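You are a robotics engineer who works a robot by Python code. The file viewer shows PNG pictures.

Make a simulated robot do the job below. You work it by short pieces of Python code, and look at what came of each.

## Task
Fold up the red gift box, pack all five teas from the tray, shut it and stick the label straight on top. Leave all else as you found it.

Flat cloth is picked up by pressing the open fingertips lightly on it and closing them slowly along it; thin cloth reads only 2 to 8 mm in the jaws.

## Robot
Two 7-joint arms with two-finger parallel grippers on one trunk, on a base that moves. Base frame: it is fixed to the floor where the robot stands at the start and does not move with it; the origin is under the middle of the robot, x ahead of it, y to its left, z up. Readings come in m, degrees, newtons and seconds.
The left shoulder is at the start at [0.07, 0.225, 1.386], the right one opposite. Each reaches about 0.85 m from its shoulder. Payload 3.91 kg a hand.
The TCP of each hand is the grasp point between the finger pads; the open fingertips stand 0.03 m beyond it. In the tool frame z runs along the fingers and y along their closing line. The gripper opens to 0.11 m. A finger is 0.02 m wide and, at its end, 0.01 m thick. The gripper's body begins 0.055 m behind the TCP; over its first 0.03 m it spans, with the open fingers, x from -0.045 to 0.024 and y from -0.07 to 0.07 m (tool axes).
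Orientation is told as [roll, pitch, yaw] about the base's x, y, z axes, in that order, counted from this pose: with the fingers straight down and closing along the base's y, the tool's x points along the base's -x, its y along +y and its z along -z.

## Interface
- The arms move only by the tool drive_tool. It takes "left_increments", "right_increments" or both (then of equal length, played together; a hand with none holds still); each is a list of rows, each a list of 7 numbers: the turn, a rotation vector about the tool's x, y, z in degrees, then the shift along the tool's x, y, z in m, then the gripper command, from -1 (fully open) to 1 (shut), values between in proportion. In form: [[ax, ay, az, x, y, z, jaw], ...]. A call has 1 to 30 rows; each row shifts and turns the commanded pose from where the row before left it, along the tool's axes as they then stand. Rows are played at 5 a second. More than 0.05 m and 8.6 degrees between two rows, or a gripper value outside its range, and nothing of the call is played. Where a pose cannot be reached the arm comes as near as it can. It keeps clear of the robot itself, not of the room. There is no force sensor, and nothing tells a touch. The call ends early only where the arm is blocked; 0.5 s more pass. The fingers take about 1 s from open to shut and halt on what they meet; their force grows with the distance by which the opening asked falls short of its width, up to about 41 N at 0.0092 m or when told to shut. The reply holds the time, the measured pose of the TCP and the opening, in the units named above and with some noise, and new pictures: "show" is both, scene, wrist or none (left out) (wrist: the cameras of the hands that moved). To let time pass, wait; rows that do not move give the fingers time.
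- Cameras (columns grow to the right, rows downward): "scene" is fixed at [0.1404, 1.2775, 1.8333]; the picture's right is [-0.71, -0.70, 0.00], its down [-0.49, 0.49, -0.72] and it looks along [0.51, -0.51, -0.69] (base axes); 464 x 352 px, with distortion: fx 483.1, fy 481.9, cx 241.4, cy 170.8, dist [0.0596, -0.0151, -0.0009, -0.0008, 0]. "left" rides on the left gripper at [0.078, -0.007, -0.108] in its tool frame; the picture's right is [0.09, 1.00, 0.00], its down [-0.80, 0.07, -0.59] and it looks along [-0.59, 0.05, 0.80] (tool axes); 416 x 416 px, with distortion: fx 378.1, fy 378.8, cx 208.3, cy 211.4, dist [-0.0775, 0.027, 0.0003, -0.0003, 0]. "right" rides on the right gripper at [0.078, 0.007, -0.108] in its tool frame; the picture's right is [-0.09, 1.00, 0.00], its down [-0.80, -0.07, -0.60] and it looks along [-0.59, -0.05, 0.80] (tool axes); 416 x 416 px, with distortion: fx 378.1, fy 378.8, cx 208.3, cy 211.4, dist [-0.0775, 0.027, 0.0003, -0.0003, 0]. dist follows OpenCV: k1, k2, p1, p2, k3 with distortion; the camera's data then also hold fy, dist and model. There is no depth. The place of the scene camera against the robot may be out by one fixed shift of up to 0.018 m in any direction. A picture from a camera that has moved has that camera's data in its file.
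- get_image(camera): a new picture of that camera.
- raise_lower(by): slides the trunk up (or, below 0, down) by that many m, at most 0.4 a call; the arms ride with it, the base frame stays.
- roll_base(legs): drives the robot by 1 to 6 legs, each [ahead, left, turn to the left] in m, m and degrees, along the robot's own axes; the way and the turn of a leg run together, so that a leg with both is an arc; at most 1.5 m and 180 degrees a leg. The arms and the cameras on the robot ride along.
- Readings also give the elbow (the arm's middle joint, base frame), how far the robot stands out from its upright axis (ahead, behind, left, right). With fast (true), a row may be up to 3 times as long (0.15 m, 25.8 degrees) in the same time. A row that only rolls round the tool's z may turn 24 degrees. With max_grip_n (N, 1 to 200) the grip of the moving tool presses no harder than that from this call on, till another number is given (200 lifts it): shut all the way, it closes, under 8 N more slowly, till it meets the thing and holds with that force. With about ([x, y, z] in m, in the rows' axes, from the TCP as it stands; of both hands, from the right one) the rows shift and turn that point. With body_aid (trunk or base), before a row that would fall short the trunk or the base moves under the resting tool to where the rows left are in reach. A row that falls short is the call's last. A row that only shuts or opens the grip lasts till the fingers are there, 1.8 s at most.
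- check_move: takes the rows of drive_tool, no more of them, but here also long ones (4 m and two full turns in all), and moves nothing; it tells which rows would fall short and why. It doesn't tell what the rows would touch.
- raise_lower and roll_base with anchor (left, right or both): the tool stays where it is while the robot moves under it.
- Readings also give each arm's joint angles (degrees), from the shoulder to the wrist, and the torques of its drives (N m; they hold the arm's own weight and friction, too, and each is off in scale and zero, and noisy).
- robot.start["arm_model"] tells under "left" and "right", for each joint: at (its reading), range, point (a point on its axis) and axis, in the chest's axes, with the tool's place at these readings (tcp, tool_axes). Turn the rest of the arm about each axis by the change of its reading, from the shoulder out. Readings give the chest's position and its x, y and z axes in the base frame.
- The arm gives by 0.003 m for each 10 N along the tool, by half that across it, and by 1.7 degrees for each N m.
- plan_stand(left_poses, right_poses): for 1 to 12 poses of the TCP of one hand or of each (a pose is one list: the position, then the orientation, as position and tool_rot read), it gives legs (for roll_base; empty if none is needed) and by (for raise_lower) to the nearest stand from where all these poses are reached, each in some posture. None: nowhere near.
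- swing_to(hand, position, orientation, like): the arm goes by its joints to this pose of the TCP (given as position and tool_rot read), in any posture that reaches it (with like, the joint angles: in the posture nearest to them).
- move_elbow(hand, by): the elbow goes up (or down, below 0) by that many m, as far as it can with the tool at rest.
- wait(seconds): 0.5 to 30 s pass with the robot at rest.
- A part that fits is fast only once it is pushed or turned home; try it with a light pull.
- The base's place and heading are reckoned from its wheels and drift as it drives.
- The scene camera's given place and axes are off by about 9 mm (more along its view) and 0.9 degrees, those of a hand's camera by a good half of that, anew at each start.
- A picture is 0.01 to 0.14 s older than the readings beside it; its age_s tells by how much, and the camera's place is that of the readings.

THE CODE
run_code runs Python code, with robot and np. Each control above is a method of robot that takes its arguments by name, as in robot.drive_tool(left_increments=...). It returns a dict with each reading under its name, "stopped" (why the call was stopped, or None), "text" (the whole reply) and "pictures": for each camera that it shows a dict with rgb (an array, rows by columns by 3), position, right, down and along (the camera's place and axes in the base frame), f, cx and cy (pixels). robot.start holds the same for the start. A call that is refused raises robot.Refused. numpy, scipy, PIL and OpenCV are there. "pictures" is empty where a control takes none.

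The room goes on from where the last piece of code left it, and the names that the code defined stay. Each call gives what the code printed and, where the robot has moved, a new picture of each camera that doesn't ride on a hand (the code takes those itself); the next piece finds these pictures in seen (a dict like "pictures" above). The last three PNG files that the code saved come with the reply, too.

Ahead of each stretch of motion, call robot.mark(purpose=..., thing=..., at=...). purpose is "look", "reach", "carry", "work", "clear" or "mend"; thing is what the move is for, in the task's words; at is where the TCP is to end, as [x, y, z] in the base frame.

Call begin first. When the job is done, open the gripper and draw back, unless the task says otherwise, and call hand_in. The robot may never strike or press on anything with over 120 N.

Request:
begin()

```text
The code runs in /workdir/runs/start0.
clock: 0.0
left_position: [0.3664, 0.5215, 1.0212]
left_tool_rot: [-0.2, 0.1, 0.0]
left_gripper_width: 0.1098
left_joint angles: [15.8, 88.7, -32.9, 94.0, -73.0, -2.5, 94.1]
left_joint torques: [9.12, 13.68, 8.52, 0.72, 0.09, 0.12, -0.08]
left_elbow: [0.0904, 0.5264, 1.3748]
right_position: [0.3698, 0.0595, 1.0319]
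right_tool_rot: [-0.1, 0.0, 0.0]
right_gripper_width: 0.1099
right_joint angles: [8.0, -6.5, -43.7, 104.0, 2.2, -114.1, 42.1]
right_joint torques: [8.07, -6.75, 0.8, 7.4, -0.01, -0.06, 0.06]
right_elbow: [0.1251, -0.179, 1.0931]
trunk travel left (down, up): [-0.881, 0.059]
robot x, y, heading: [-0.0001, 0.0003, -0.3]
stands out: [0.423, 0.265, 0.591, 0.282]
chest position: [0.0033, 0.0029, 1.3858]
chest axes: [[1.0, 0.0, -0.0027], [0.0, 1.0, -0.0027], [0.0027, 0.0027, 1.0]]
at 0 s; pictures: scene
```

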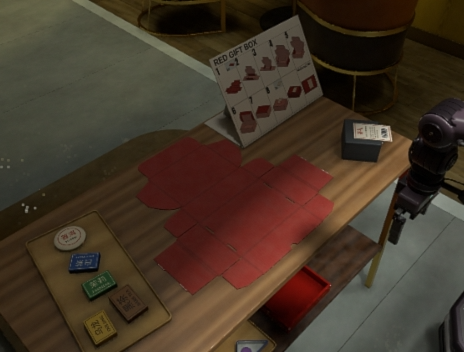

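```python
from PIL import Image
import cv2, json
print(robot.start.keys())
for k,v in robot.start.items():
    if k not in('pictures','text'): print(k, v)
def save(p,name,scale=2):
    im=Image.fromarray(p['rgb']).resize((p['rgb'].shape[1]*scale,p['rgb'].shape[0]*scale),Image.BICUBIC); im.save(name)
P={}
for c in ['scene','left','right']:
    r=robot.get_image(camera=c)
    P[c]=r['pictures'][c]
    print(c,{k:v for k,v in P[c].items() if k!='rgb'})
    save(P[c],c+'.png',3 if c=='scene' else 2)
```

```text
dict_keys(['stopped', 'text', 'clock', 'left_position', 'left_tool_rot', 'left_gripper_width', 'left_joint angles', 'left_joint torques', 'left_elbow', 'right_position', 'right_tool_rot', 'right_gripper_width', 'right_joint angles', 'right_joint torques', 'right_elbow', 'trunk travel left (down, up)', 'robot x, y, heading', 'stands out', 'chest position', 'chest axes', 'pictures', 'arm_model'])
stopped None
clock 0.0
left_position [0.3664, 0.5215, 1.0212]
left_tool_rot [-0.2, 0.1, 0.0]
left_gripper_width 0.1098
left_joint angles [15.8, 88.7, -32.9, 94.0, -73.0, -2.5, 94.1]
left_joint torques [9.12, 13.68, 8.52, 0.72, 0.09, 0.12, -0.08]
left_elbow [0.0904, 0.5264, 1.3748]
right_position [0.3698, 0.0595, 1.0319]
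right_tool_rot [-0.1, 0.0, 0.0]
right_gripper_width 0.1099
right_joint angles [8.0, -6.5, -43.7, 104.0, 2.2, -114.1, 42.1]
right_joint torques [8.07, -6.75, 0.8, 7.4, -0.01, -0.06, 0.06]
right_elbow [0.1251, -0.179, 1.0931]
trunk travel left (down, up) [-0.881, 0.059]
robot x, y, heading [-0.0001, 0.0003, -0.3]
stands out [0.423, 0.265, 0.591, 0.282]
chest position [0.0033, 0.0029, 1.3858]
chest axes [[1.0, 0.0, -0.0027], [0.0, 1.0, -0.0027], [0.0027, 0.0027, 1.0]]
arm_model {'left': {'at': [15.82, 88.71, -32.87, 93.95, -73.0, -2.47, 94.13], 'range': [[-66.0, 170.0], [-23.0, 147.0], [-147.0, 147.0], [2.0, 144.0], [-84.0, 84.0], [-115.0, 115.0], [-172.0, 172.0]], 'point': [[0.0663, 0.1513, 0.0008], [0.0663, 0.2213, 0.001], [0.0668, 0.3113, -0.0007], [0.0873, 0.521, -0.0105], [0.3606, 0.5181, -0.0936], [0.3607, 0.5152, -0.1685], [0.3609, 0.5154, -0.2235]], 'axis': [[0.0, -1.0, -0.0027], [0.9614, -0.0007, 0.2752], [-0.0062, -0.9998, 0.0189], [-0.2908, -0.0163, -0.9566], [-0.0721, -0.9966, 0.0389], [-0.9974, 0.072, -0.0036], [-0.0039, -0.0039, 1.0]], 'slides': [False, False, False, False, False, False, False], 'tcp': [0.3614, 0.5159, -0.3585], 'tool_axes': [[-1.0, 0.0, -0.0039], [0.0, 1.0, 0.0039], [0.0039, 0.0039, -1.0]]}, 'right': {'at': [8.04, -6.52, -43.73, 103.97, 2.18, -114.15, 42.12], 'range': [[-66.0, 170.0], [-23.0, 147.0], [-147.0, 147.0], [2.0, 144.0], [-84.0, 84.0], [-115.0, 115.0], [-172.0, 172.0]], 'point': [[0.0663, -0.1587, 0.0], [0.0663, -0.2287, -0.0002], [0.079, -0.2182, -0.0887], [0.1229, -0.1801, -0.2915], [0.314, 0.0073, -0.1916], [0.3646, 0.0531, -0.1605], [0.3648, 0.0533, -0.2155]], 'axis': [[0.0, -1.0, -0.0027], [-0.9898, 0.0004, -0.1426], [0.1417, 0.1161, -0.9831], [0.696, -0.7179, 0.0155], [0.3074, 0.2784, -0.91], [0.6708, -0.7416, -0.0003], [0.0044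, 0.0044, -1.0]], 'slides': [False, False, False, False, False, False, False], 'tcp': [0.3654, 0.0539, -0.3505], 'tool_axes': [[-1.0, 0.0, -0.0044], [-0.0001, 1.0, 0.0044], [0.0044, 0.0044, -1.0]]}}
scene {'position': array([0.1404, 1.2775, 1.8333]), 'right': array([-0.7106, -0.7036,  0.    ]), 'down': array([-0.487 ,  0.4918, -0.7218]), 'along': array([ 0.5079, -0.5129, -0.6921]), 'f': 483.1, 'cx': 241.4, 'cy': 170.8, 'fy': 481.9, 'dist': array([ 0.0596, -0.0151, -0.0009, -0.0008,  0.    ]), 'model': 'radial', 'age_s': 0.089}
left {'position': array([0.2893, 0.5137, 1.1305]), 'right': array([-0.0865,  0.9962, -0.0014]), 'down': array([0.8021, 0.0705, 0.5931]), 'along': array([ 0.591 ,  0.0501, -0.8052]), 'f': 378.1, 'cx': 208.3, 'cy': 211.4, 'fy': 378.8, 'dist': array([-0.0775,  0.027 ,  0.0003, -0.0003,  0.    ]), 'model': 'radial', 'age_s': 0.049}
right {'position': array([0.2935, 0.0646, 1.141 ]), 'right': array([ 8.91e-02,  9.96e-01, -1.00e-04]), 'down': array([ 0.8004, -0.0716,  0.5952]), 'along': array([ 0.5928, -0.0531, -0.8036]), 'f': 378.1, 'cx': 208.3, 'cy': 211.4, 'fy': 378.8, 'dist': array([-0.0775,  0.027 ,  0.0003, -0.0003,  0.    ]), 'model': 'radial', 'age_s': 0.051}
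at 0 s; pictures: scene.png, left.png, right.png
```

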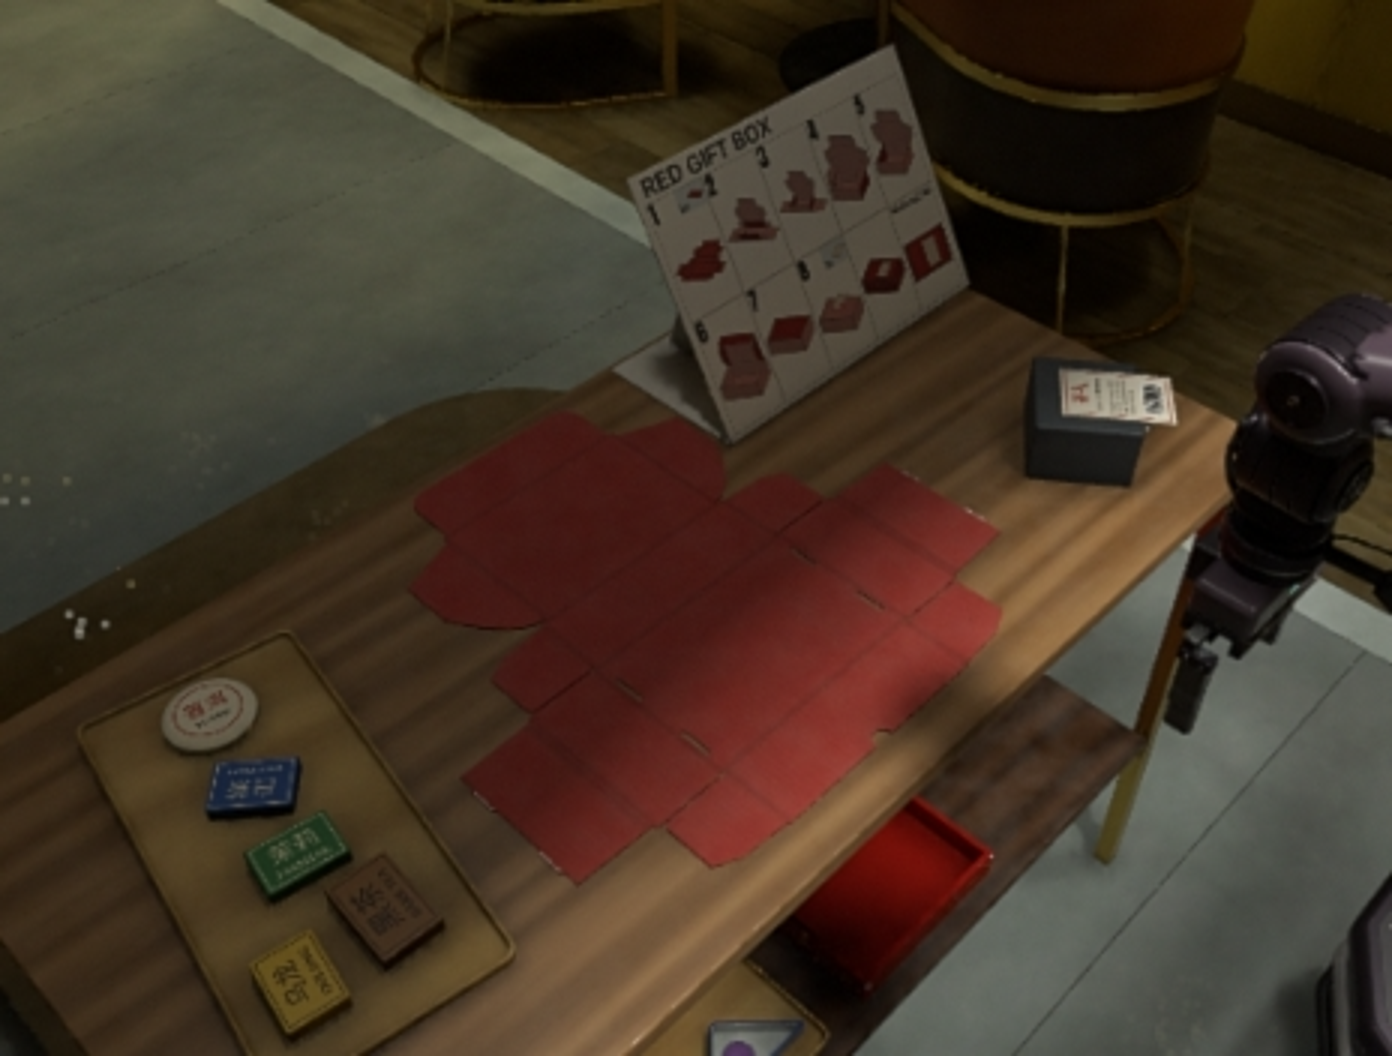

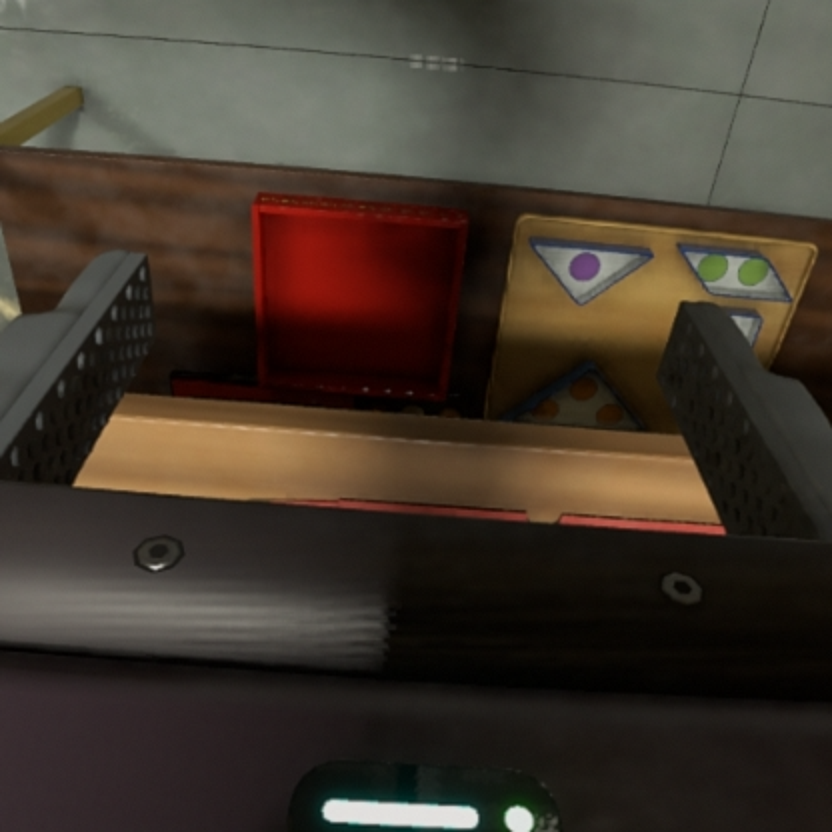

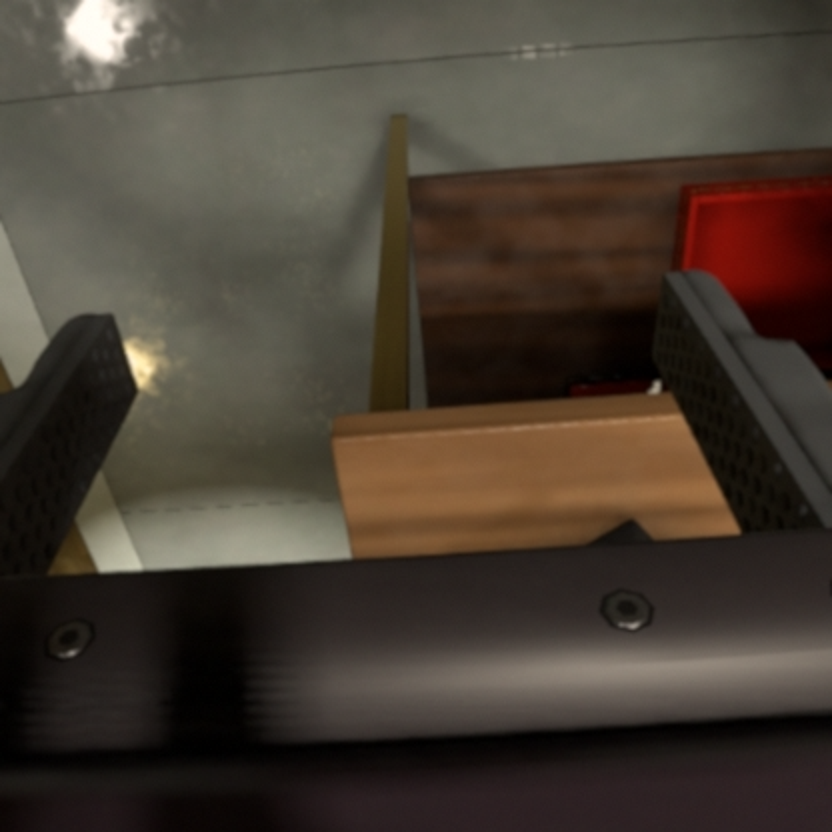

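```python
def avg(c,n=12):
    ims=[];
    for i in range(n):
        r=robot.get_image(camera=c); p=r['pictures'][c]; ims.append(p['rgb'].astype(np.float32))
    q=dict(p); q['rgbf']=np.mean(ims,0); q['rgb']=np.clip(q['rgbf'],0,255).astype(np.uint8)
    return q
S0=avg('scene',16)
def crop(p,box,name,scale=8,gamma=0.7,grid=0):
    a=p.get('rgbf',p['rgb']).astype(np.float32)
    a=(a/255.)**gamma*255
    x0,y0,x1,y1=box
    c=a[y0:y1,x0:x1]
    c=cv2.resize(c,None,fx=scale,fy=scale,interpolation=cv2.INTER_CUBIC)
    c=np.clip(c,0,255).astype(np.uint8).copy()
    if grid:
        for x in range((x0//grid+1)*grid,x1,grid):
            X=int((x-x0+.5)*scale); cv2.line(c,(X,0),(X,8),(255,255,0),1); cv2.putText(c,str(x),(X-12,20),0,0.4,(255,255,0),1)
        for y in range((y0//grid+1)*grid,y1,grid):
            Y=int((y-y0+.5)*scale); cv2.line(c,(0,Y),(8,Y),(255,255,0),1); cv2.putText(c,str(y),(10,Y+4),0,0.4,(255,255,0),1)
    Image.fromarray(c).save(name)
crop(S0,(200,5,335,155),'card.png',9)
crop(S0,(125,125,345,305),'blank.png',6,grid=10)
print(robot.get_image(camera='scene')['clock'] if 'clock' in robot.get_image(camera='scene') else None)
```

```text
None
at 0 s; pictures: card.png, blank.png
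```

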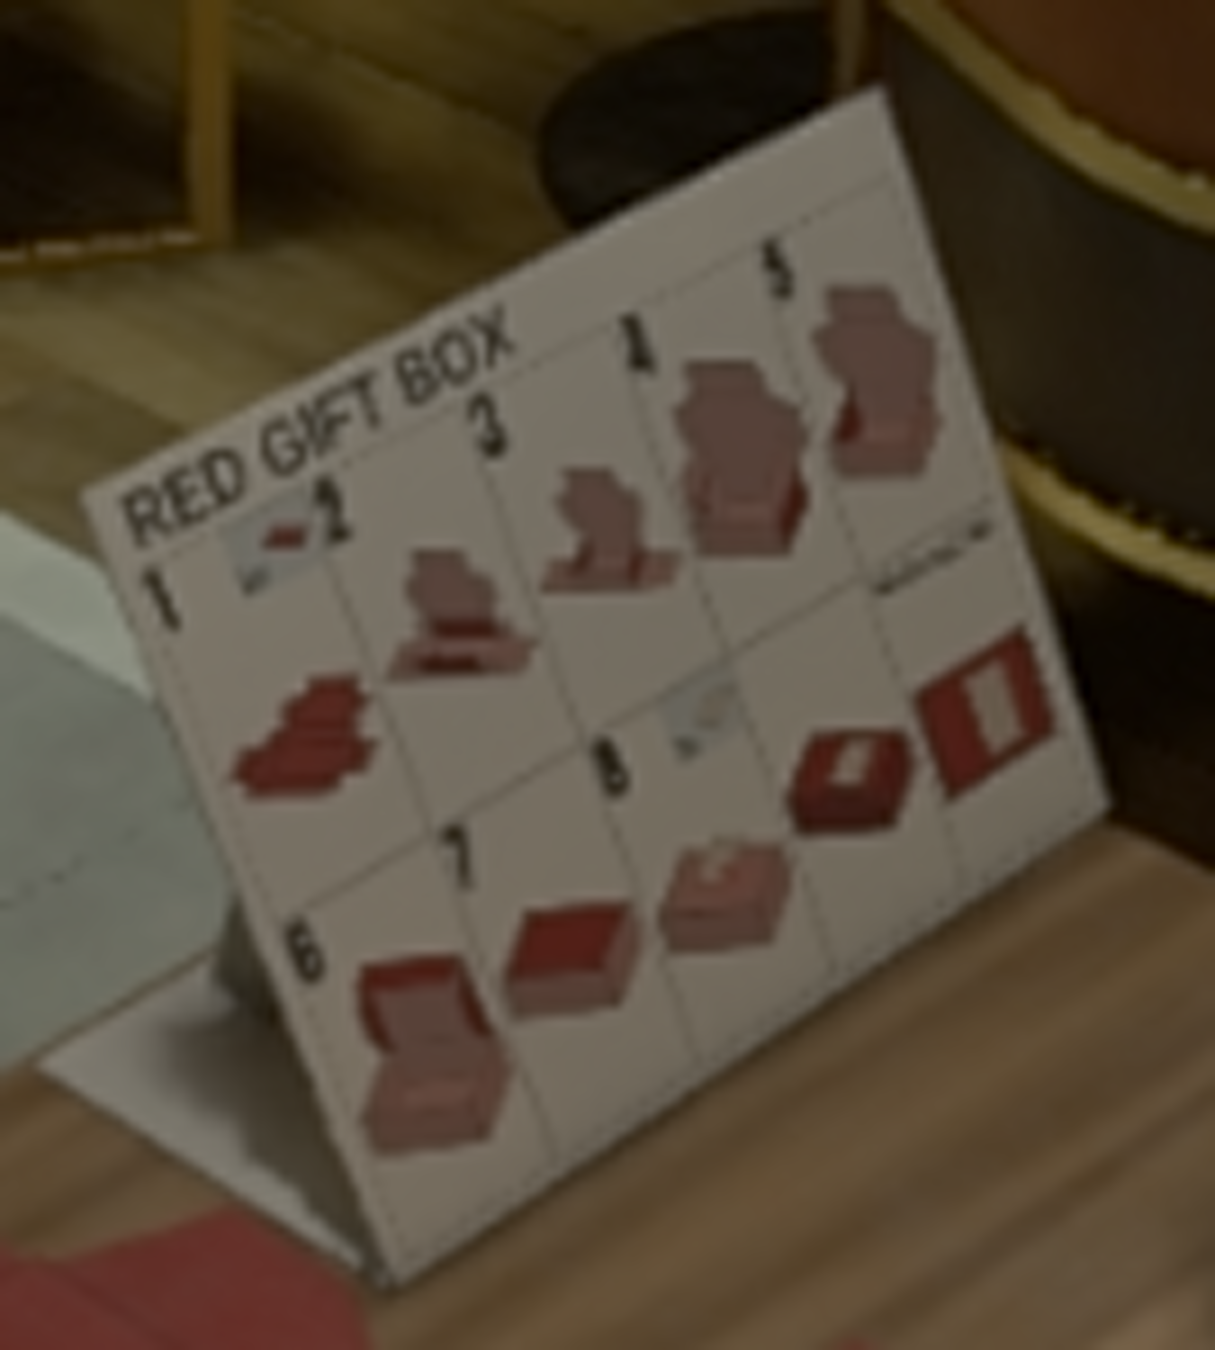

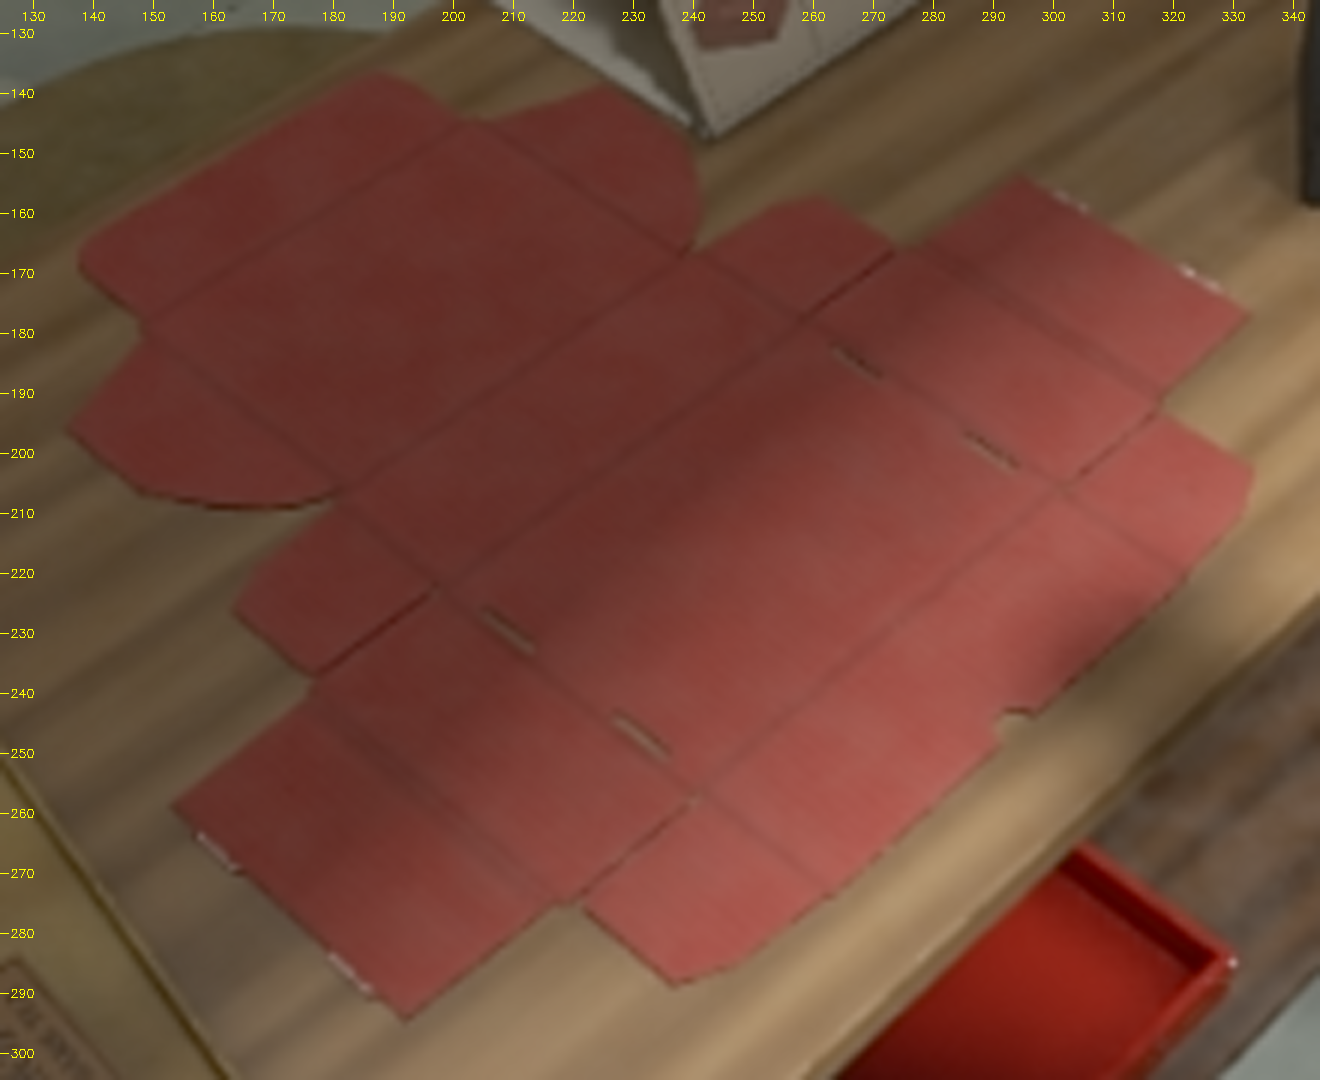

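```python
def Kmat(p): return np.array([[p['f'],0,p['cx']],[0,p['fy'],p['cy']],[0,0,1.]])
def Rc(p):
    R=np.array([p['right'],p['down'],p['along']],float).T
    u,s,vt=np.linalg.svd(R); return u@vt
def ray(p,uv):
    n=cv2.undistortPoints(np.array(uv,float).reshape(-1,1,2),Kmat(p),np.array(p['dist'],float)).reshape(-1,2)
    d=np.c_[n,np.ones(len(n))]@Rc(p).T
    d/=np.linalg.norm(d,axis=1,keepdims=True)
    return d if np.ndim(uv)>1 else d[0]
def onz(p,uv,z):
    d=ray(p,uv); o=np.array(p['position'])
    t=(z-o[2])/d[...,2]
    return o+d*np.asarray(t)[...,None]
def proj(p,X):
    X=np.array(X,float); s=X.ndim==1
    Xc=(X.reshape(-1,3)-p['position'])@Rc(p)
    uv,_=cv2.projectPoints(Xc,np.zeros(3),np.zeros(3),Kmat(p),np.array(p['dist'],float))
    uv=uv.reshape(-1,2)
    return uv[0] if s else uv
def tri(obs):
    A=np.zeros((3,3));b=np.zeros(3)
    for p,uv in obs:
        d=ray(p,uv);M=np.eye(3)-np.outer(d,d);A+=M;b+=M@p['position']
    X=np.linalg.solve(A,b)
    return X,[float(np.linalg.norm(np.cross(ray(p,uv),X-p['position']))) for p,uv in obs]
L0=avg('left',8);R0=avg('right',8)
crop(L0,(0,60,416,290),'l.png',3,grid=20)
crop(R0,(100,160,416,300),'r.png',4,grid=20)
crop(S0,(320,90,464,200),'s.png',8,grid=10)
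```

```text
at 0 s; pictures: l.png, r.png, s.png
```

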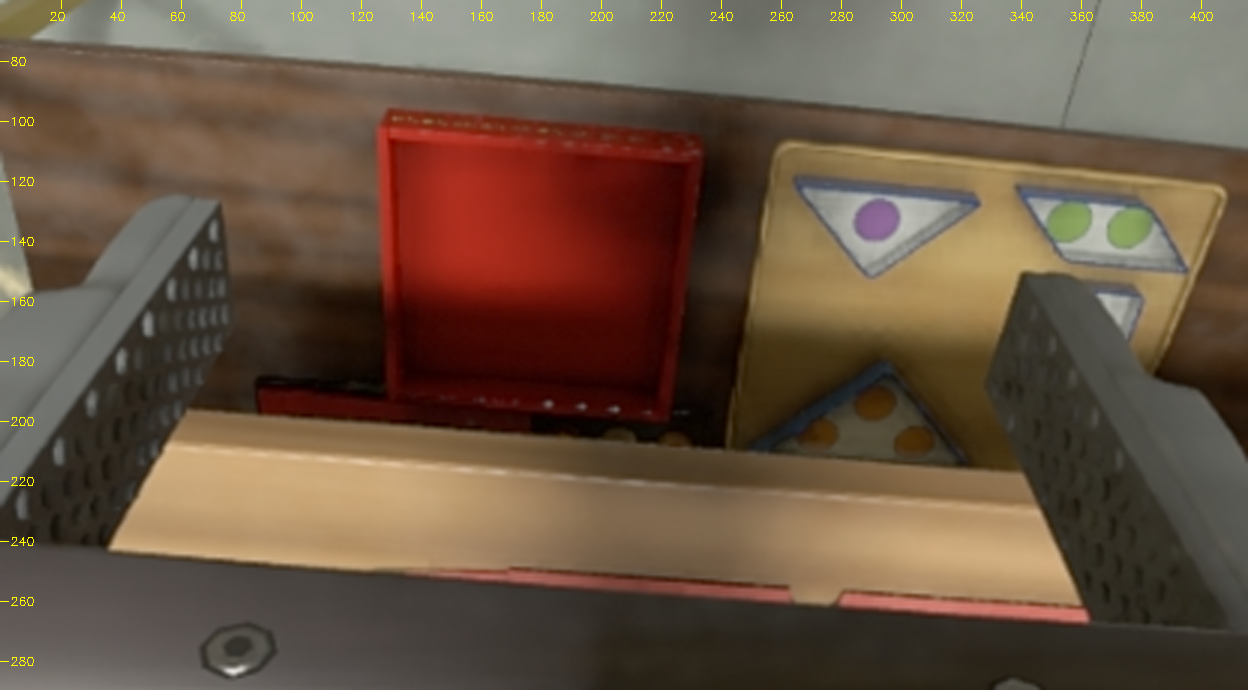

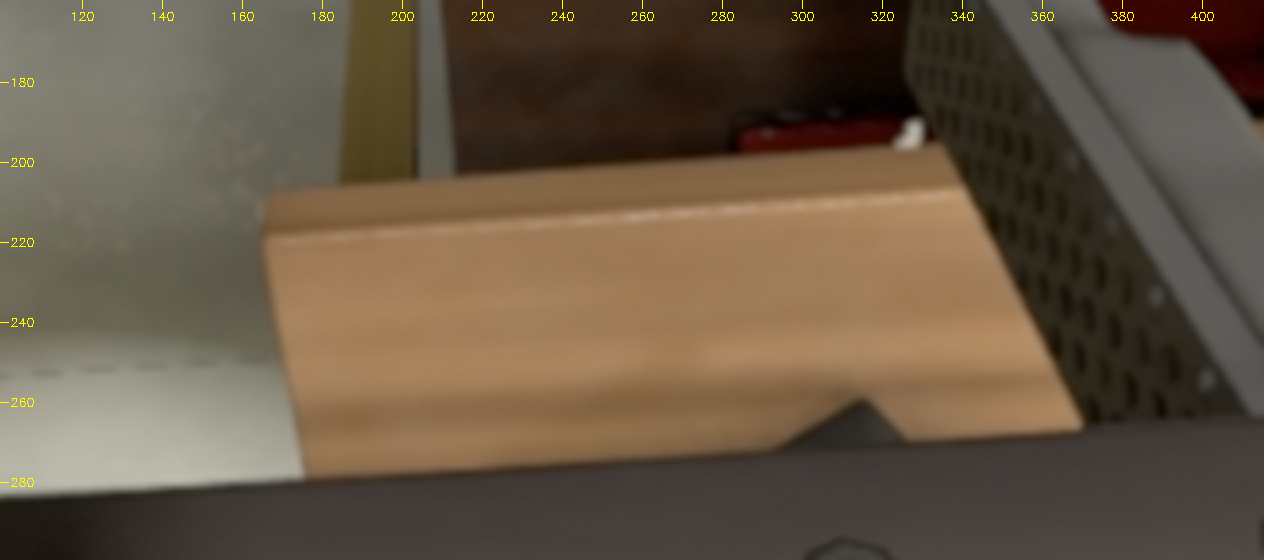

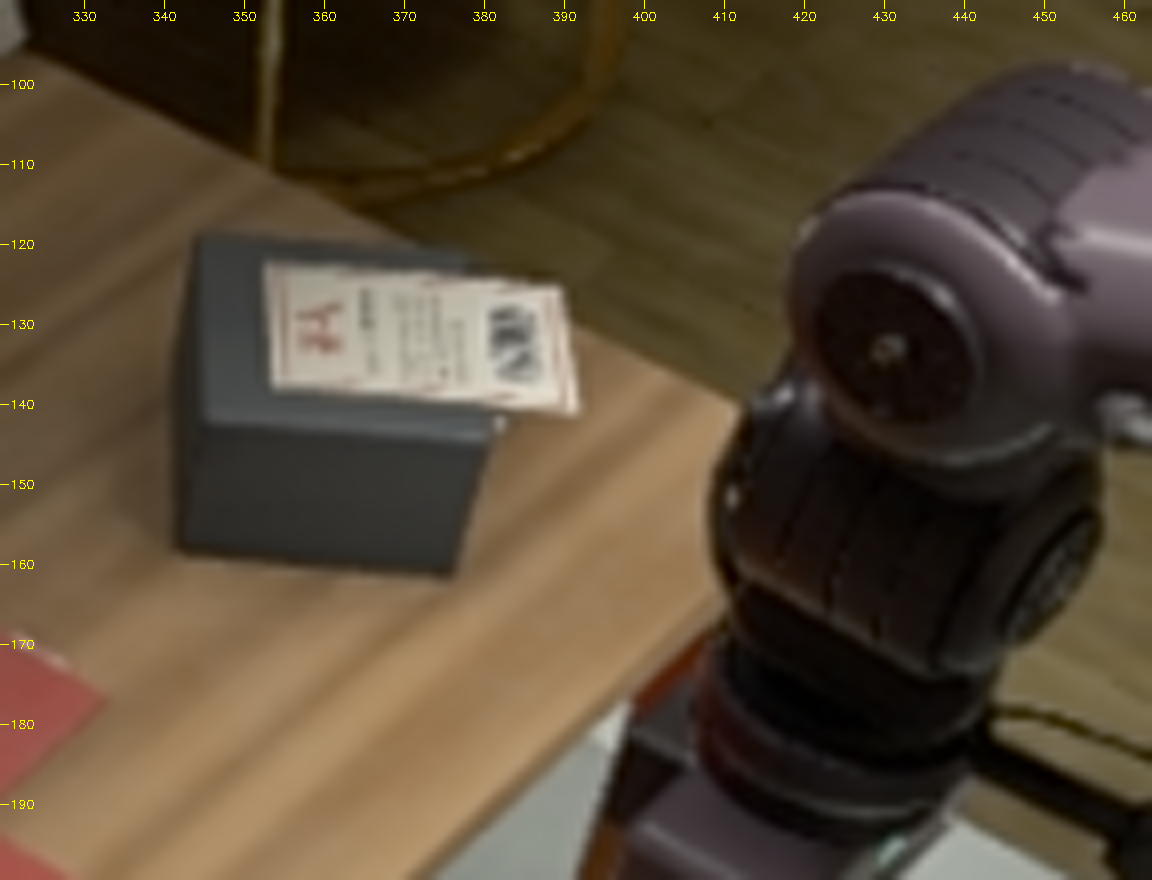

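```python
print(tri([(L0,(263,255.3)),(S0,(297.3,243.7))]))
print(tri([(L0,(280,256.3)),(S0,(291,248.5))]))
print(tri([(R0,(315.5,259.3)),(S0,(376.3,161.5))]))
print('red tray corner',tri([(L0,(126,101.5)),(S0,(330,285))]))
for z in (0.78,0.8,0.82,0.84):
    print(z,onz(L0,[(56,208),(340,227)],z).round(4),onz(R0,[(166,219.5),(338,207.5)],z).round(4))
def topview(p,z,xr,yr,res=0.001,name='top.png',gamma=.7,grid=0.05):
    xs=np.arange(xr[1],xr[0],-res); ys=np.arange(yr[1],yr[0],-res)
    X,Y=np.meshgrid(xs,ys,indexing='ij')
    uv=proj(p,np.c_[X.ravel(),Y.ravel(),np.full(X.size,z)]).reshape(*X.shape,2).astype(np.float32)
    a=p.get('rgbf',p['rgb']).astype(np.float32); a=(a/255)**gamma*255
    o=np.clip(cv2.remap(a,uv[...,0],uv[...,1],cv2.INTER_CUBIC),0,255).astype(np.uint8).copy()
    if grid:
        for x in np.arange(np.ceil(xr[0]/grid)*grid,xr[1],grid):
            r=int(round((xr[1]-x)/res)); cv2.line(o,(0,r),(10,r),(255,255,0),1); cv2.putText(o,'%.2f'%x,(12,r+4),0,.4,(255,255,0),1)
            for y in np.arange(np.ceil(yr[0]/grid)*grid,yr[1],grid):
                c=int(round((yr[1]-y)/res)); cv2.circle(o,(c,r),1,(0,255,255),-1)
        for y in np.arange(np.ceil(yr[0]/grid)*grid,yr[1],grid):
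            c=int(round((yr[1]-y)/res)); cv2.line(o,(c,0),(c,10),(255,255,0),1); cv2.putText(o,'%.2f'%y,(c-14,22),0,.4,(255,255,0),1)
    if name: Image.fromarray(o).save(name)
    return o
```

```text
(array([0.59516353, 0.6054578 , 0.79654169]), [0.0010495907462280134, 0.0010495907462278675])
(array([0.59815   , 0.62740938, 0.79324799]), [0.0011189079825815928, 0.0011189079825815883])
(array([0.63461533, 0.17159129, 0.79164564]), [0.003402702941477168, 0.0034027029414774035])
red tray corner (array([0.60072712, 0.35660603, 0.32072811]), [0.0011646946110550587, 0.0011646946110549733])
0.78 [[0.5571 0.3594 0.78  ]
 [0.5558 0.6948 0.78  ]] [[ 0.5674 -0.0113  0.78  ]
 [ 0.5678  0.195   0.78  ]]
0.8 [[0.5418 0.3682 0.8   ]
 [0.5406 0.6844 0.8   ]] [[ 0.5522 -0.007   0.8   ]
 [ 0.5526  0.1878  0.8   ]]
0.82 [[0.5265 0.377  0.82  ]
 [0.5254 0.6741 0.82  ]] [[ 0.537  -0.0028  0.82  ]
 [ 0.5374  0.1805  0.82  ]]
0.84 [[0.5113 0.3858 0.84  ]
 [0.5102 0.6638 0.84  ]] [[0.5218 0.0014 0.84  ]
 [0.5222 0.1733 0.84  ]]
at 0 s; pictures: none, as the robot has not moved
```

```python
ZT=0.795
topview(S0,ZT,(0.5,1.2),(-0.05,1.3),0.001,'top.png')
topview(S0,ZT,(0.55,1.15),(0.3,0.92),0.0005,'top2.png')
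```

```text
at 0 s; pictures: top.png, top2.png
```

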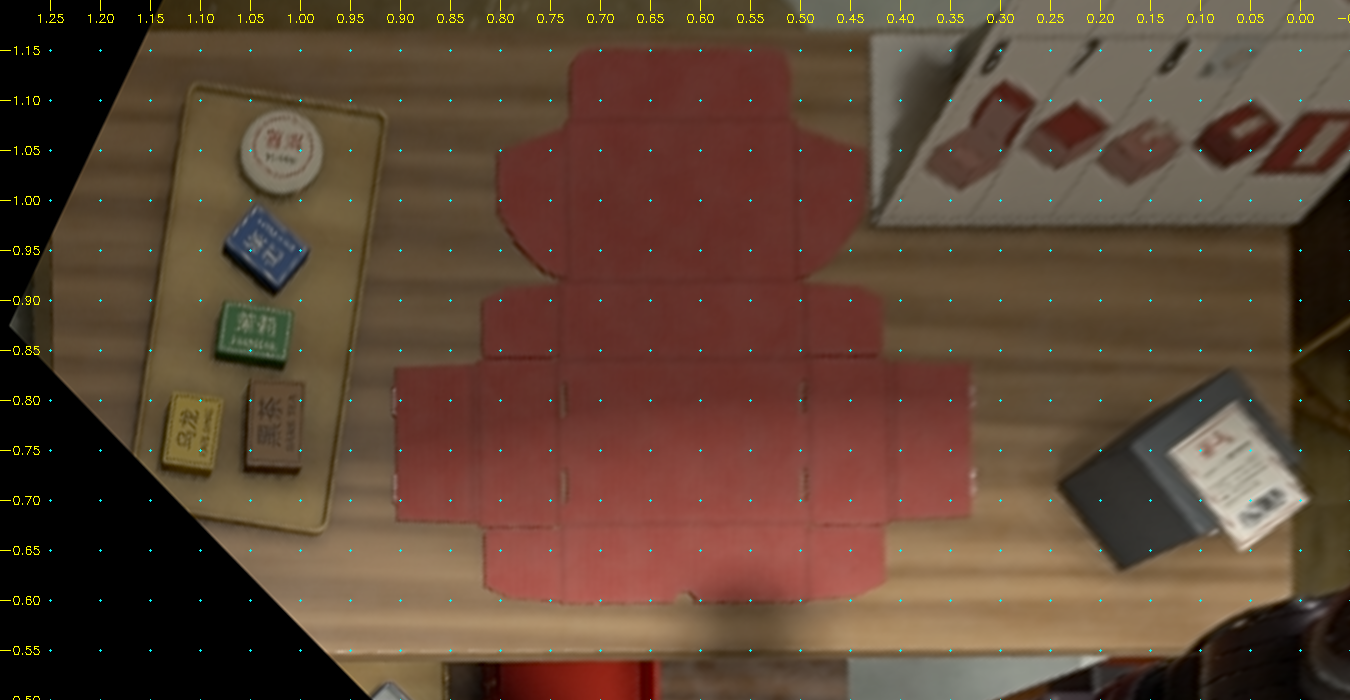

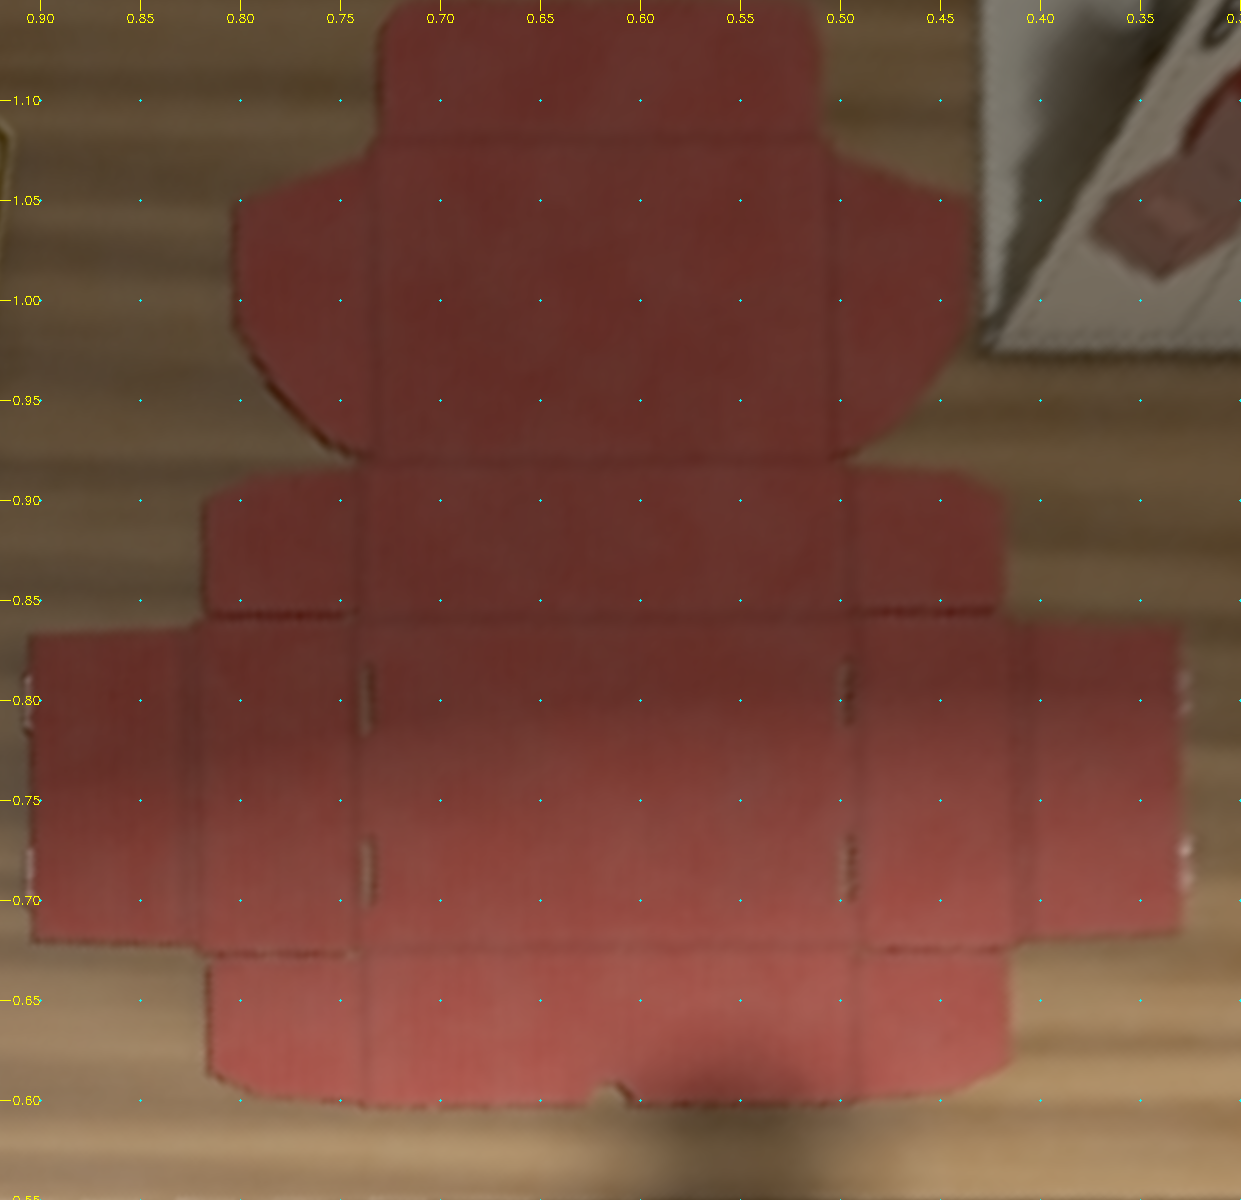

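```python
crop(S0,(330,180,464,352),'s.png',7,grid=10,gamma=0.5)
print('shelf corner',tri([(R0,(205.5,88.5)),(S0,(381,247))]))
print('leg foot',tri([(R0,(199,57)),(S0,(368,287))]))
for z in (0.1,0.2,0.3): print(z,onz(S0,[(438,330),(452,300),(463,288),(445,350)],z).round(3))
from scipy.spatial.transform import Rotation as Rot
from scipy.optimize import least_squares
AM=robot.start['arm_model']
R_DOWN=np.diag([-1.,1,-1])
def rpy2R(rpy): return Rot.from_euler('xyz',rpy,degrees=True).as_matrix()@R_DOWN
def R2rpy(R): return Rot.from_matrix(R@R_DOWN.T).as_euler('xyz',degrees=True)
def rod(a,t):
    K=np.array([[0,-a[2],a[1]],[a[2],0,-a[0]],[-a[1],a[0],0]]); return np.eye(3)+np.sin(t)*K+(1-np.cos(t))*K@K
_M={h:dict(at=np.array(AM[h]['at']),pt=np.array(AM[h]['point']),ax=np.array(AM[h]['axis'])/np.linalg.norm(AM[h]['axis'],axis=1,keepdims=True),tcp=np.array(AM[h]['tcp']),R=np.array(AM[h]['tool_axes']).T,rg=np.array(AM[h]['range'])) for h in AM}
def fk(h,q,chest=np.zeros(3),CR=np.eye(3)):
    m=_M[h];R=np.eye(3);t=np.zeros(3);pts=[]
    for i in range(7):
        pts.append(R@m['pt'][i]+t)
        Ri=rod(m['ax'][i],np.radians(q[i]-m['at'][i]))
        t=t+R@(m['pt'][i]-Ri@m['pt'][i]);R=R@Ri
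    return CR@(R@m['tcp']+t)+chest,CR@R@m['R'],np.array(pts)@CR.T+chest
for h in ('left','right'):
    print(fk(h,np.zeros(7))[2].round(3),fk(h,np.zeros(7))[0].round(3),fk(h,np.zeros(7))[1].round(2))
    print(fk(h,robot.start[h+'_joint angles'],np.array(robot.start['chest position']),np.array(robot.start['chest axes']).T)[0])
```

```text
shelf corner (array([0.58427099, 0.03191326, 0.26006147]), [0.0006554494557951694, 0.0006554494557951842])
leg foot (array([ 0.59227554,  0.00910503, -0.06421399]), [2.8414649296193566e-05, 2.8414649296043227e-05])
0.1 [[ 0.259  0.091  0.1  ]
 [ 0.284 -0.068  0.1  ]
 [ 0.279 -0.151  0.1  ]
 [ 0.203  0.145  0.1  ]]
0.2 [[ 0.252  0.159  0.2  ]
 [ 0.275  0.01   0.2  ]
 [ 0.271 -0.069  0.2  ]
 [ 0.199  0.211  0.2  ]]
0.3 [[0.246 0.228 0.3  ]
 [0.267 0.087 0.3  ]
 [0.263 0.014 0.3  ]
 [0.195 0.276 0.3  ]]
[[ 0.066  0.151  0.001]
 [ 0.066  0.221  0.001]
 [ 0.066  0.222 -0.089]
 [ 0.087  0.222 -0.299]
 [ 0.068  0.223 -0.584]
 [ 0.068  0.223 -0.659]
 [ 0.068  0.223 -0.714]] [ 0.069  0.224 -0.849] [[-1.  0.  0.]
 [ 0.  1.  0.]
 [-0.  0. -1.]]
[0.36344195 0.51753734 1.02463262]
[[ 0.066 -0.159  0.   ]
 [ 0.066 -0.229 -0.   ]
 [ 0.066 -0.228 -0.09 ]
 [ 0.087 -0.228 -0.3  ]
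 [ 0.068 -0.227 -0.585]
 [ 0.068 -0.227 -0.66 ]
 [ 0.068 -0.227 -0.715]] [ 0.069 -0.226 -0.85 ] [[-1. -0.  0.]
 [ 0.  1.  0.]
 [-0.  0. -1.]]
[0.36778901 0.05572522 1.03404191]
at 0 s; pictures: s.png
```

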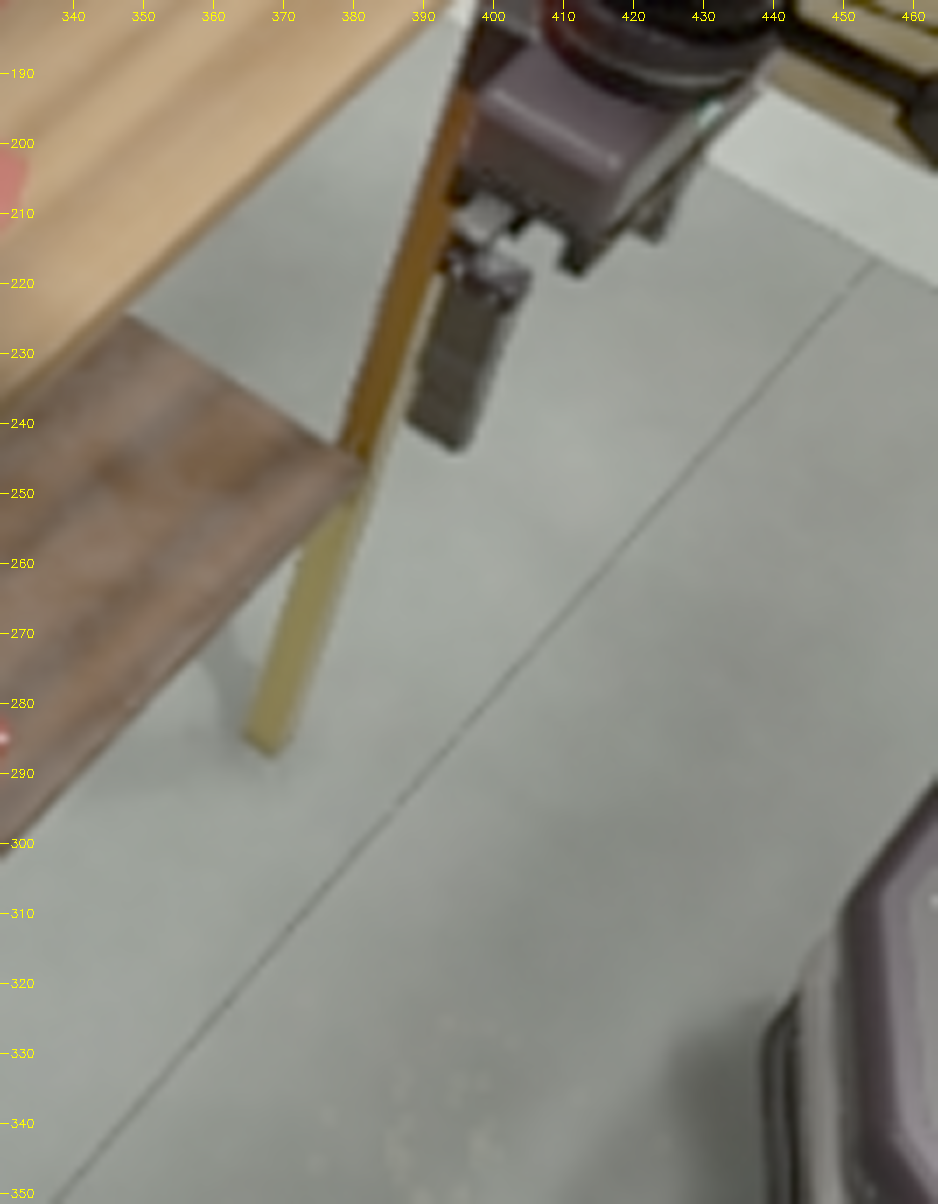

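```python
ST={}
def upd(r,quiet=False):
    for k,v in r.items():
        if k not in('pictures','text'): ST[k]=v
    if not quiet:
        print('t',r.get('clock'),'stopped',r.get('stopped'))
        for h in('left','right'):
            print(' ',h,r[h+'_position'],r[h+'_tool_rot'],'w',r[h+'_gripper_width'],'q',r[h+'_joint angles'])
    return r
robot.mark(purpose='reach',thing='red gift box',at=[0.62,0.675,1.03])
r=upd(robot.roll_base(legs=[[0.245,0.617,0.3]]))
print(r['text'])
L1=avg('left',8);R1=avg('right',8)
crop(L1,(0,0,416,300),'l.png',3,grid=20);crop(R1,(0,0,416,300),'r.png',3,grid=20)
```

```text
t 5.6 stopped None
  left [0.6009, 1.147, 1.0212] [-0.2, 0.1, 0.9] w 0.1098 q [15.9, 88.6, -32.8, 93.9, -73.2, -2.5, 94.1]
  right [0.6127, 0.6849, 1.033] [-0.1, 0.1, 0.9] w 0.1099 q [11.1, -4.0, -48.2, 103.6, 13.7, -114.5, 35.6]
clock: 5.6
left_position: [0.6009, 1.147, 1.0212]
left_tool_rot: [-0.2, 0.1, 0.9]
left_gripper_width: 0.1098
left_joint angles: [15.9, 88.6, -32.8, 93.9, -73.2, -2.5, 94.1]
left_joint torques: [9.19, 13.79, 8.39, 1.11, 0.13, 0.19, -0.06]
left_elbow: [0.3254, 1.1464, 1.3707]
right_position: [0.6127, 0.6849, 1.033]
right_tool_rot: [-0.1, 0.1, 0.9]
right_gripper_width: 0.1099
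right_joint angles: [11.1, -4.0, -48.2, 103.6, 13.7, -114.5, 35.6]
right_joint torques: [7.72, -6.2, 1.47, 7.79, -0.05, -0.13, 0.0]
right_elbow: [0.3842, 0.4346, 1.0952]
trunk travel left (down, up): [-0.881, 0.059]
robot x, y, heading: [0.2449, 0.6201, 0.9]
stands out: [0.423, 0.265, 0.591, 0.284]
chest position: [0.2461, 0.6242, 1.3855]
chest axes: [[0.9999, 0.0152, -0.0029], [-0.0152, 0.9999, -0.0028], [0.0029, 0.0029, 1.0]]
at 6 s; pictures: scene, l.png, r.png
```

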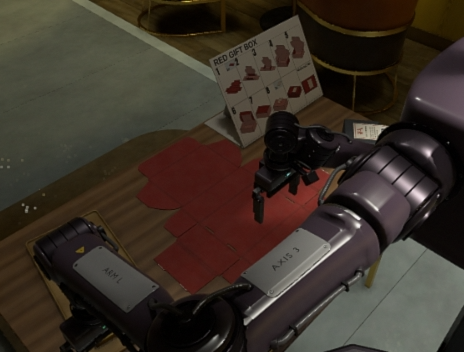

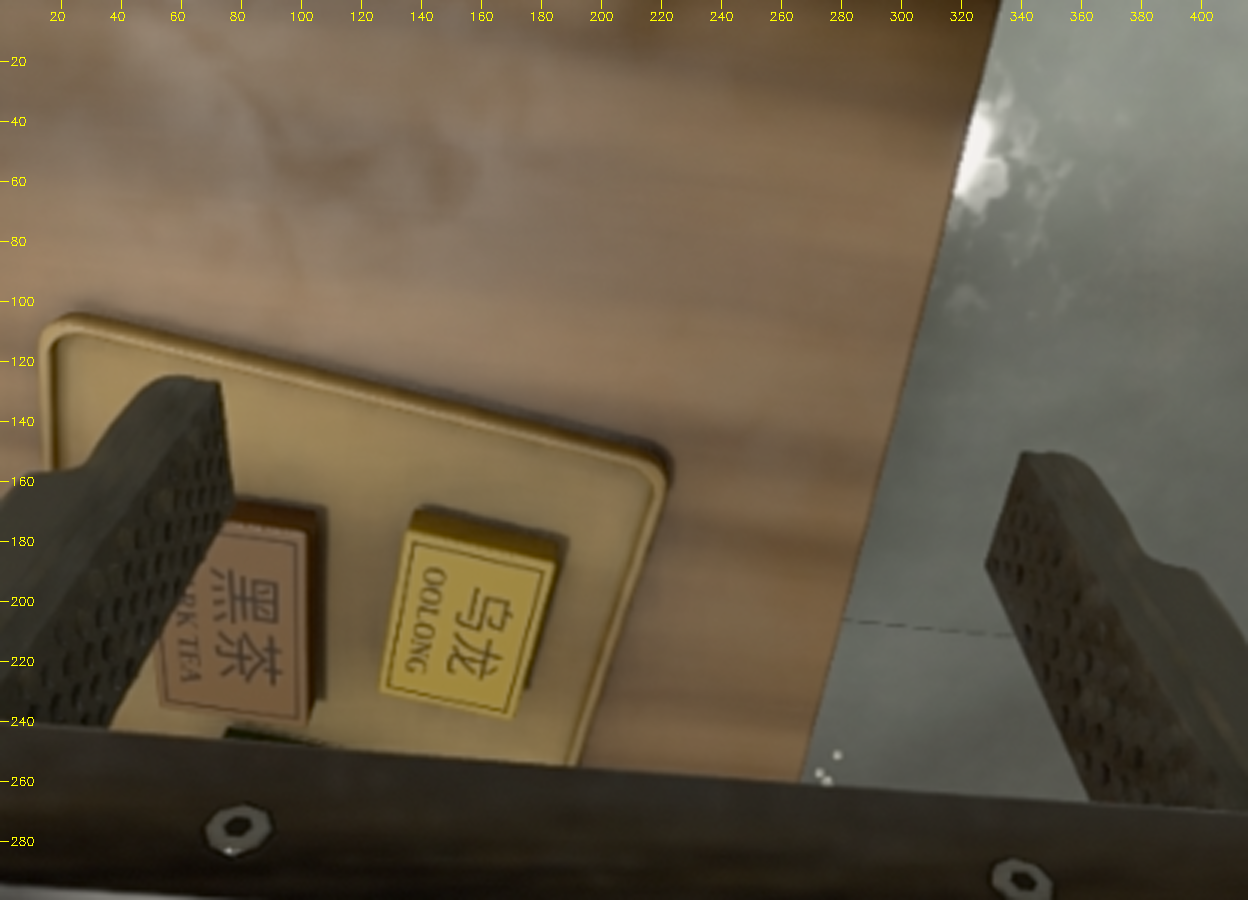

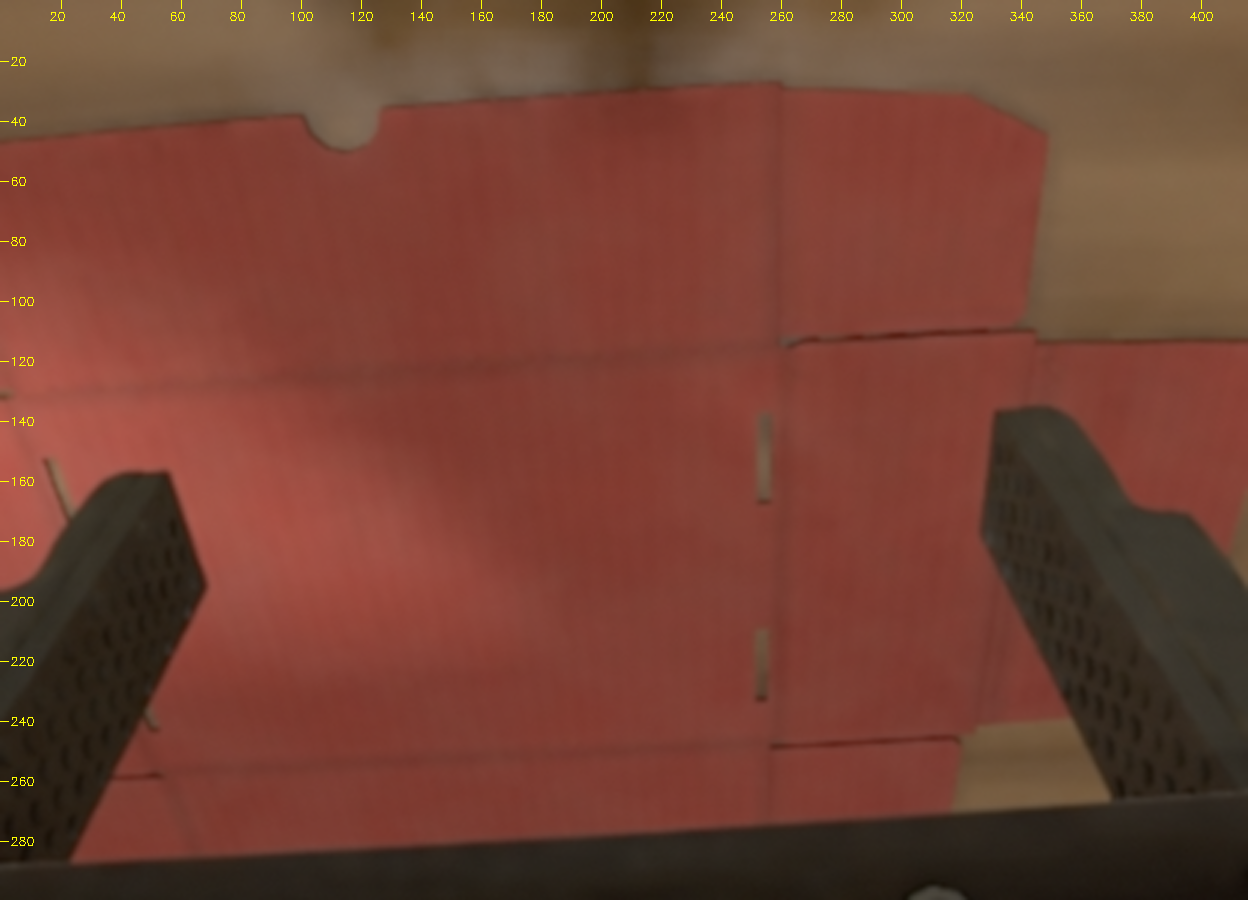

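```python
crop(R1,(200,10,416,280),'r.png',5,grid=10,gamma=0.8)
print('notch R',tri([(R1,(100.5,38)),(L0,(263,255.3))]),tri([(R1,(100.5,38)),(S0,(297.3,243.7))]))
print('notch L',tri([(R1,(127,35.5)),(L0,(280,256.3))]),tri([(R1,(127,35.5)),(S0,(291,248.5))]))
print('slot',tri([(R1,(254.5,152)),(S0,(231.5,246.7))]),tri([(R1,(253,221)),(S0,(209.3,229.5))]))
print('ear',tri([(R1,(348.5,44)),(S0,(237,289))]))
print('tray corner',tri([(L1,(18,107)),(S0,(171,319))]))
topview(R1,0.797,(0.57,0.9),(0.46,0.94),0.0004,'top.png',grid=0.02)
```

```text
notch R (array([0.59073279, 0.59943414, 0.8053984 ]), [0.0057285514956267256, 0.005728551495626554]) (array([0.60301434, 0.5879139 , 0.77414489]), [0.0037587858343057713, 0.003758785834305638])
notch L (array([0.5916233 , 0.62085815, 0.80335348]), [0.004936063782891333, 0.004936063782891555]) (array([0.6035248 , 0.61297019, 0.77507324]), [0.004381210190373335, 0.004381210190373054])
slot (array([0.72564859, 0.7251269 , 0.77681005]), [0.0005922536828536619, 0.0005922536828532884]) (array([0.81786057, 0.72382807, 0.77403767]), [0.0035863521190836003, 0.003586352119084189])
ear (array([0.61896554, 0.81032166, 0.78255501]), [0.0005013443221935576, 0.0005013443221936371])
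tray corner (array([0.65157057, 0.98918819, 0.82661734]), [0.0017048645570724007, 0.0017048645570721715])
at 6 s; pictures: r.png, top.png
```

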